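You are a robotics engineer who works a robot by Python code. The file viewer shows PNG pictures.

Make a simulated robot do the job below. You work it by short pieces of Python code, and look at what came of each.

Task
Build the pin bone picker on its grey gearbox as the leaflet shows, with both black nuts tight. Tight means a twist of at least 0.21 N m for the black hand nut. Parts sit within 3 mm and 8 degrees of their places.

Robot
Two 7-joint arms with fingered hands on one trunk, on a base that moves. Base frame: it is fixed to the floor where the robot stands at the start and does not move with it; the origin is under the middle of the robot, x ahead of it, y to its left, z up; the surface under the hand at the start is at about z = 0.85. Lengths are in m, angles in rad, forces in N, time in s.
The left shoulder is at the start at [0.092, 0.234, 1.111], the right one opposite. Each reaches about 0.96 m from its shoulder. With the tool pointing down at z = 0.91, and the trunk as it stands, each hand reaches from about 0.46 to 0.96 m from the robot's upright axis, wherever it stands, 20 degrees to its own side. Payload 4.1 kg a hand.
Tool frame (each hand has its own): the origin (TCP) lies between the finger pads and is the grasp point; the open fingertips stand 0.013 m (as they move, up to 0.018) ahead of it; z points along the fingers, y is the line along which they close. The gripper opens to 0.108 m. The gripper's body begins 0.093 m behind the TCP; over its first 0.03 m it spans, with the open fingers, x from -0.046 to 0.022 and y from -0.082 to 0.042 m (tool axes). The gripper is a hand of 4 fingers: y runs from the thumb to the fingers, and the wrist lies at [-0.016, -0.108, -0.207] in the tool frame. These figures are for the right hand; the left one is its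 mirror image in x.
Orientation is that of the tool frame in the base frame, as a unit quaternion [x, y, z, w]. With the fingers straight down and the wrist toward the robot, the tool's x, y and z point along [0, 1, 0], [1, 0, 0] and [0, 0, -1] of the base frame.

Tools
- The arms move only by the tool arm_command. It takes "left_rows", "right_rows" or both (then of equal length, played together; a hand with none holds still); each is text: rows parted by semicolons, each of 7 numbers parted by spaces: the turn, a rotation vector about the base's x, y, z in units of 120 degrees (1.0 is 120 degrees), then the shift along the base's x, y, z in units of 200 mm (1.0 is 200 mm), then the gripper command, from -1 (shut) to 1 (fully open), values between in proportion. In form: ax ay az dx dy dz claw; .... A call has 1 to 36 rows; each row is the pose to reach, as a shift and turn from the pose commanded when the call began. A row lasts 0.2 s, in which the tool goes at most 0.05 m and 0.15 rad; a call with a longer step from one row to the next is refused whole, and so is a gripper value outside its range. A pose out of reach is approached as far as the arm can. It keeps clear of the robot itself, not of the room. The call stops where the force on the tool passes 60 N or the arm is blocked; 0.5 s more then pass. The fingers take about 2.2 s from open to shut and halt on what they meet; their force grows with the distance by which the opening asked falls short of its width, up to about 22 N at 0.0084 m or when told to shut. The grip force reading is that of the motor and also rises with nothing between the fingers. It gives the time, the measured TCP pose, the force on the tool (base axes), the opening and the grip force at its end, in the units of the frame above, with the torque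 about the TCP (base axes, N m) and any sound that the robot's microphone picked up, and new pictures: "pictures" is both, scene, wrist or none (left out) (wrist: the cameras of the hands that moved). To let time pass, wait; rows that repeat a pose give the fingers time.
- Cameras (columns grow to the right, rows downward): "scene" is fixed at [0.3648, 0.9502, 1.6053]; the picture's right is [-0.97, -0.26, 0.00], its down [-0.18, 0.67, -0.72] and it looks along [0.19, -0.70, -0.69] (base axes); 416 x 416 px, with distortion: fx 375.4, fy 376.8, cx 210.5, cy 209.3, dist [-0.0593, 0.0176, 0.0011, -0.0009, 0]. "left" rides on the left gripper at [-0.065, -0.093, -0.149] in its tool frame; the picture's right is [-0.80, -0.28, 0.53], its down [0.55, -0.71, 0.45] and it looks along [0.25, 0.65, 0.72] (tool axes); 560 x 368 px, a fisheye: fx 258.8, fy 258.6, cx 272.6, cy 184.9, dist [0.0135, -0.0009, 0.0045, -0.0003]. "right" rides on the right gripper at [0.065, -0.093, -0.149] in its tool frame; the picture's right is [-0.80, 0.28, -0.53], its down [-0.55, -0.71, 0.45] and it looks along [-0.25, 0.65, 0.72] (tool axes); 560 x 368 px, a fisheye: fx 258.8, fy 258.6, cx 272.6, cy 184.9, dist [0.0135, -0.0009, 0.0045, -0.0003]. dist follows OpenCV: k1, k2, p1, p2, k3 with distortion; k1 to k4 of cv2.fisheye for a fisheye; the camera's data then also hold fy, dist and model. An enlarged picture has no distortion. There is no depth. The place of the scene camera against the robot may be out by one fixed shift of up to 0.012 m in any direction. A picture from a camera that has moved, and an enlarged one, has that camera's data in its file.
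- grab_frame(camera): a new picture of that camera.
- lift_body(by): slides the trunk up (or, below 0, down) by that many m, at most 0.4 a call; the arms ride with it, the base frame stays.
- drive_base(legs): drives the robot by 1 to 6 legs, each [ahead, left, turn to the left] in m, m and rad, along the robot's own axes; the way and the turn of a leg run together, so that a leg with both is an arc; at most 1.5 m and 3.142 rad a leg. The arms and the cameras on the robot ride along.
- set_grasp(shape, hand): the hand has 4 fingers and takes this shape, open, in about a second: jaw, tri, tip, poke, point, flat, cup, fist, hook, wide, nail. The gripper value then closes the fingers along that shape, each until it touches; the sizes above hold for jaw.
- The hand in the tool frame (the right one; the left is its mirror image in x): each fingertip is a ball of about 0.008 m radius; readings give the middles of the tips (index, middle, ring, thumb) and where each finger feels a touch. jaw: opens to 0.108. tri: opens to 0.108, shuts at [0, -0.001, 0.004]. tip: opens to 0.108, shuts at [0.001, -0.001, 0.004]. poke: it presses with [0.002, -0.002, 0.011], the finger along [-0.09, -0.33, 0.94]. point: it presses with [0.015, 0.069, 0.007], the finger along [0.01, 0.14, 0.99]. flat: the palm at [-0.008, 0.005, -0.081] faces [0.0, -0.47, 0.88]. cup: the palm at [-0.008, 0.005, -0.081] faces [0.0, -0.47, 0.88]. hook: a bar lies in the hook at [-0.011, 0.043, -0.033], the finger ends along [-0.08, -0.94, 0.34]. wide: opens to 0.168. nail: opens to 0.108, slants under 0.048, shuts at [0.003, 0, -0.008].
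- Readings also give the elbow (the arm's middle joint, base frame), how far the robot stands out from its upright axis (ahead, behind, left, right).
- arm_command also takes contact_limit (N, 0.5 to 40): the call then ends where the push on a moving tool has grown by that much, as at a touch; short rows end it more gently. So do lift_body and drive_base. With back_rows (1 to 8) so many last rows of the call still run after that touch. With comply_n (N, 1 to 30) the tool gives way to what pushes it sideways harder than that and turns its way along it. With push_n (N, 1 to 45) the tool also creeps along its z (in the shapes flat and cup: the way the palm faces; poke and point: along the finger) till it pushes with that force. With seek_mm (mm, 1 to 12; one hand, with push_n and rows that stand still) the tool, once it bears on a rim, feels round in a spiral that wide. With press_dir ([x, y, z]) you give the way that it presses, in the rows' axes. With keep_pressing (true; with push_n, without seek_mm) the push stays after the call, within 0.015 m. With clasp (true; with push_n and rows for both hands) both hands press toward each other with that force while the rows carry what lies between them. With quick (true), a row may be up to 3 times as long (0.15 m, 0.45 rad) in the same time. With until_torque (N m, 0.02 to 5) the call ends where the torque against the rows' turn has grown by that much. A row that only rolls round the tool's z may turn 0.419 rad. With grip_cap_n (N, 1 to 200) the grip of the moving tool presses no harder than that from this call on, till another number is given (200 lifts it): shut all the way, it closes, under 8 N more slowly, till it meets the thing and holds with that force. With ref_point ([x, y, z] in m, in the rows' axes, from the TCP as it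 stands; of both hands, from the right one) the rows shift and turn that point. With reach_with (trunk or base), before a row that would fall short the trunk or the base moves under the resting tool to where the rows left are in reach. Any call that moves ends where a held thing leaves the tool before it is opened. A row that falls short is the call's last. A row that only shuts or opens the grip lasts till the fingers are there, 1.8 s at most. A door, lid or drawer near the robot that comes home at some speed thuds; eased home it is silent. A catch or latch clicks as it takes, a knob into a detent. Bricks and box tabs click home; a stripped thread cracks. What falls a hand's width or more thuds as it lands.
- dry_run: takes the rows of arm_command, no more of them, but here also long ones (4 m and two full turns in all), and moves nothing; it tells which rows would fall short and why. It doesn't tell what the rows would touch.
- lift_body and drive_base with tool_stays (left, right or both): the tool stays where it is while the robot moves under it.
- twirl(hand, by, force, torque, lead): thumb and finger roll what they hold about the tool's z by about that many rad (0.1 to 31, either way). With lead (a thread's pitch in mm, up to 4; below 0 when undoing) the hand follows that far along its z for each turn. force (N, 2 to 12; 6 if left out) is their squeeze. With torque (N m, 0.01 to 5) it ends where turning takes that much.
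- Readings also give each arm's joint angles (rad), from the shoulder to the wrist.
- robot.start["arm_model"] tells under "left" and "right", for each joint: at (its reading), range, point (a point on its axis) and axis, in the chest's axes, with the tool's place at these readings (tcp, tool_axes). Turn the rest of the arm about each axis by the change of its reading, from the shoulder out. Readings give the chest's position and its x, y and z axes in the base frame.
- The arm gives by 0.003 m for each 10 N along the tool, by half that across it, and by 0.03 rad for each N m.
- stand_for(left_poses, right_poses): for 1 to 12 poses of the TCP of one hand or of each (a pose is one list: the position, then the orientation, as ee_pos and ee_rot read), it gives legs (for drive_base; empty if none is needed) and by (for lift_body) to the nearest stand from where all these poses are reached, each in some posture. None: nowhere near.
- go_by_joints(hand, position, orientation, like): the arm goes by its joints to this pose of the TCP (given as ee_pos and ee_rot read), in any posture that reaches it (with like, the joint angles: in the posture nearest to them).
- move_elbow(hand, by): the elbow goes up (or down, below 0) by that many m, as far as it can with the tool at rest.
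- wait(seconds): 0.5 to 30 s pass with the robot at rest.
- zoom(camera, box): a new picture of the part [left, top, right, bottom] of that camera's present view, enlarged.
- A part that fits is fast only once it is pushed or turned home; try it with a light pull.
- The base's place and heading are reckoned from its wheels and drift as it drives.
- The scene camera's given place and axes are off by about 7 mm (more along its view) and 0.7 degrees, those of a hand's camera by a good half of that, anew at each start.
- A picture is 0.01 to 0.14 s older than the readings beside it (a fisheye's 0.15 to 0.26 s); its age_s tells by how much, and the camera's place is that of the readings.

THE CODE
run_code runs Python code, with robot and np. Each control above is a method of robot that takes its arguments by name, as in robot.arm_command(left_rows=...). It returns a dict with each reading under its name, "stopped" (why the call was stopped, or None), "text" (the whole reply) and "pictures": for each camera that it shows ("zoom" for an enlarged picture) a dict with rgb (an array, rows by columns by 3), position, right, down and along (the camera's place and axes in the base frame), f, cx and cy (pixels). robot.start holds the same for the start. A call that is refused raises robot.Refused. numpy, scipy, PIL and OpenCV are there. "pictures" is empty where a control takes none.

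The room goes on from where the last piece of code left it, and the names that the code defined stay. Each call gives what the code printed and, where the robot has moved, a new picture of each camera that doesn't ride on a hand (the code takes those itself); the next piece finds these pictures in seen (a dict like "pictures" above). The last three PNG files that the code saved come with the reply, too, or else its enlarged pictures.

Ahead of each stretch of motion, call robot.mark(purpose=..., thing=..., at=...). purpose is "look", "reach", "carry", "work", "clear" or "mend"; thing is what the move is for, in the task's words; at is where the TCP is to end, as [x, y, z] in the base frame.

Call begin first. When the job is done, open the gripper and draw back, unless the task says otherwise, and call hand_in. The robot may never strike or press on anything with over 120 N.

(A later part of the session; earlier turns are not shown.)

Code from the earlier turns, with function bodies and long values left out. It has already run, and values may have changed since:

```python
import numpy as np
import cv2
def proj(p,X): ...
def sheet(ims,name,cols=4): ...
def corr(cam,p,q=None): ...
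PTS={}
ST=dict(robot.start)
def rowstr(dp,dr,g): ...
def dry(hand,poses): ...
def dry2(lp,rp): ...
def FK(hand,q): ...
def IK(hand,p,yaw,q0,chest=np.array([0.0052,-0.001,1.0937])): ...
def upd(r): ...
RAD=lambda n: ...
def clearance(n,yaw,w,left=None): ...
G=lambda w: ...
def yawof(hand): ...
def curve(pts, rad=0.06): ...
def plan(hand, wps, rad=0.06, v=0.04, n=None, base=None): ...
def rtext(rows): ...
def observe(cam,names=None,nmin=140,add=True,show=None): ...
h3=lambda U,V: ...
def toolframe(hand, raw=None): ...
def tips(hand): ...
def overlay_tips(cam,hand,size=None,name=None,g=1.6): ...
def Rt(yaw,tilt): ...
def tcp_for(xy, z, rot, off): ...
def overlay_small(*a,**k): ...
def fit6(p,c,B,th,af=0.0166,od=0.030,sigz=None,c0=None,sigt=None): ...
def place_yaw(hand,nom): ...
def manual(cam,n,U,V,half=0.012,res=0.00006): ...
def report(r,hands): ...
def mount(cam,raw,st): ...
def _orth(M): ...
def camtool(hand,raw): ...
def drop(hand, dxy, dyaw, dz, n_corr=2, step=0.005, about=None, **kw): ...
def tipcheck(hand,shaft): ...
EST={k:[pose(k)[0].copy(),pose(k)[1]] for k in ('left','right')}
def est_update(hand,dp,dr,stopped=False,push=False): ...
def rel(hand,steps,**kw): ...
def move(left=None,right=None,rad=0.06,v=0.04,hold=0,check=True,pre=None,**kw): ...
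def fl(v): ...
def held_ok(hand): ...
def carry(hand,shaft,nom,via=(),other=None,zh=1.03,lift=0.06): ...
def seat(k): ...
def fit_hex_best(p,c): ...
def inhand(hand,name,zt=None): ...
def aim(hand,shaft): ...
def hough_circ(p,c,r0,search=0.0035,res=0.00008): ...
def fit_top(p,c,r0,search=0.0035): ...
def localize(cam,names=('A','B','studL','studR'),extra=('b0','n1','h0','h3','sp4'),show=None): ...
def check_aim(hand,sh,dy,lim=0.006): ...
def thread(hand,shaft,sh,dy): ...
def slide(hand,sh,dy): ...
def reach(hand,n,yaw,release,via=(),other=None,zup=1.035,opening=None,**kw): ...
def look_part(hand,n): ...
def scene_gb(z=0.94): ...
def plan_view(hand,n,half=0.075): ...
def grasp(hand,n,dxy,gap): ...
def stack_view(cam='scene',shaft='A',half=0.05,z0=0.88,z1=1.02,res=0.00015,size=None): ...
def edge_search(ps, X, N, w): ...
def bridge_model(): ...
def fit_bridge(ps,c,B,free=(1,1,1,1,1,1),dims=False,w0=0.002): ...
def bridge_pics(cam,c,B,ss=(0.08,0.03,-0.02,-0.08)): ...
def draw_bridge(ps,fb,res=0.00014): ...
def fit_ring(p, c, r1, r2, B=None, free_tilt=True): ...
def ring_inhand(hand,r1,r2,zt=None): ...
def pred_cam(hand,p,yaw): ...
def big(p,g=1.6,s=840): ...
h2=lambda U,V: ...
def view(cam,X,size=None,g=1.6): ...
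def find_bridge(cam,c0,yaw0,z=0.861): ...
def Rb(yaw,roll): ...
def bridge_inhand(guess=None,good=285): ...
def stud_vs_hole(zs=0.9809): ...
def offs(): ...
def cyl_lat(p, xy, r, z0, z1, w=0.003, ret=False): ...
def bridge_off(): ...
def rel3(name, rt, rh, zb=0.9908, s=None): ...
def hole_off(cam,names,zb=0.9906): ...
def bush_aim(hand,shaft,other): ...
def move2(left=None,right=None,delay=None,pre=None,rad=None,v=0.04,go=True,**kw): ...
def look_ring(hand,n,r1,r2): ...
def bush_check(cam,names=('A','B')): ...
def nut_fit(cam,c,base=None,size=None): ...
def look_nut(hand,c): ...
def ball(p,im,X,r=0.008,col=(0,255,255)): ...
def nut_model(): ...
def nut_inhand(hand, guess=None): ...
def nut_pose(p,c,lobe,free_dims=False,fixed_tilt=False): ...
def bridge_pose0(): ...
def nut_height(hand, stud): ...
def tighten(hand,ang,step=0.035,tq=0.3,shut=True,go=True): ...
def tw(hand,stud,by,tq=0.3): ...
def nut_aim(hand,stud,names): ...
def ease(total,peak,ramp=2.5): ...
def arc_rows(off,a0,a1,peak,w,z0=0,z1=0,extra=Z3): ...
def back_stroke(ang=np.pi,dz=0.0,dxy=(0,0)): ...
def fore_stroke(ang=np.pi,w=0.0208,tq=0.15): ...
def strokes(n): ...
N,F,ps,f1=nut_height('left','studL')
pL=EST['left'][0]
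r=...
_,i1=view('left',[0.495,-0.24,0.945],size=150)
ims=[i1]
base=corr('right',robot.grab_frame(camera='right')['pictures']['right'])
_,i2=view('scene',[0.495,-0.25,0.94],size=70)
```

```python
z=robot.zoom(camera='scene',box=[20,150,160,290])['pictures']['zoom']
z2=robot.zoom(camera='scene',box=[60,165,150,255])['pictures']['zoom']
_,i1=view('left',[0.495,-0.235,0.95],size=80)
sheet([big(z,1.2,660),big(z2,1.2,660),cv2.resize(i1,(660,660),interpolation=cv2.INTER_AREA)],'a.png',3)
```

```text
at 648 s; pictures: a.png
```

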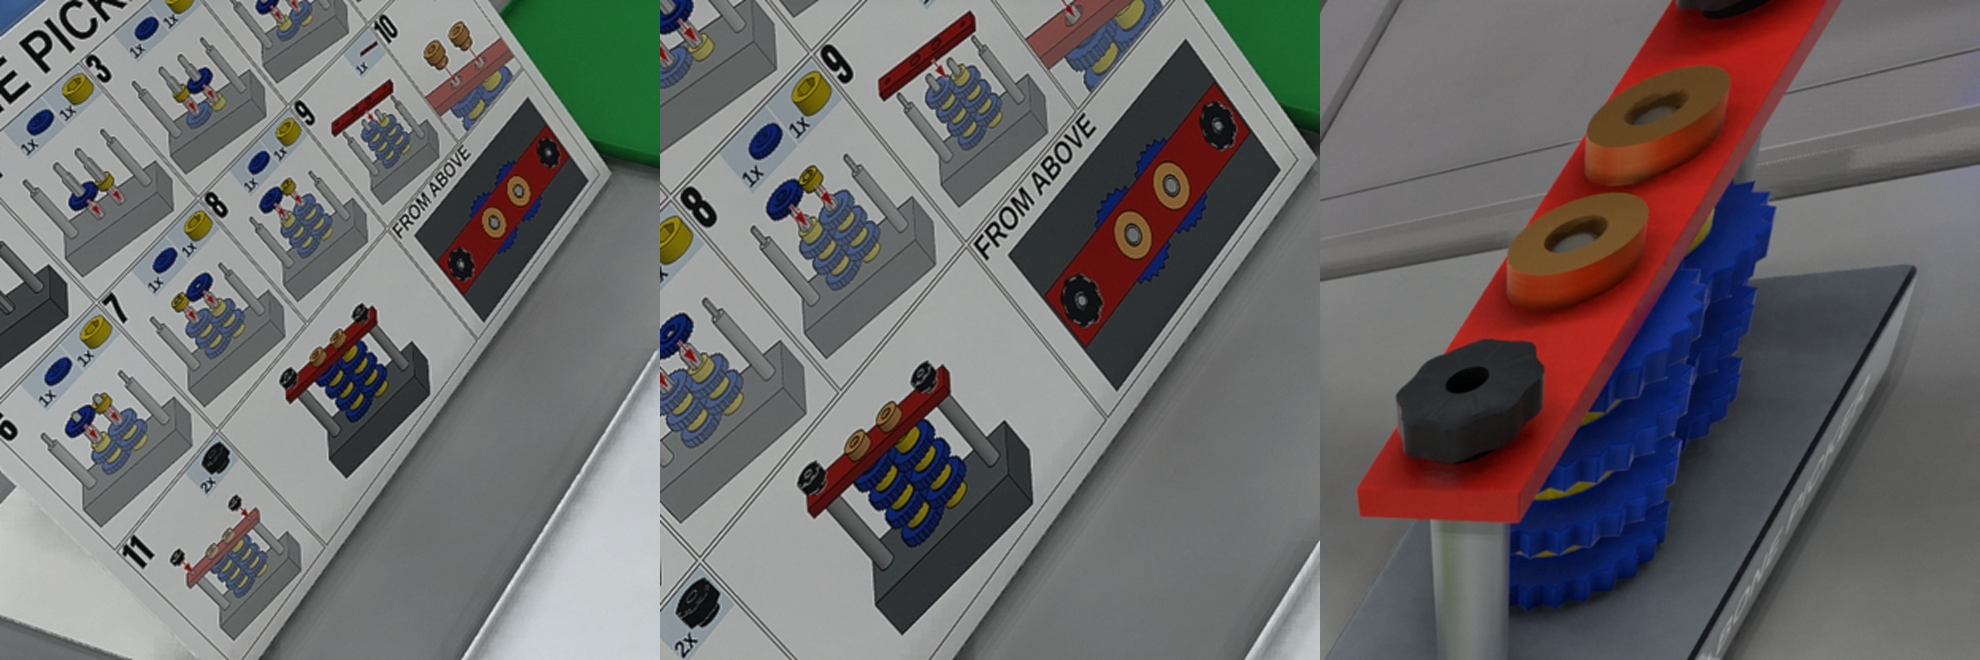

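Request:
hand_in()

```text
Handed in.
```

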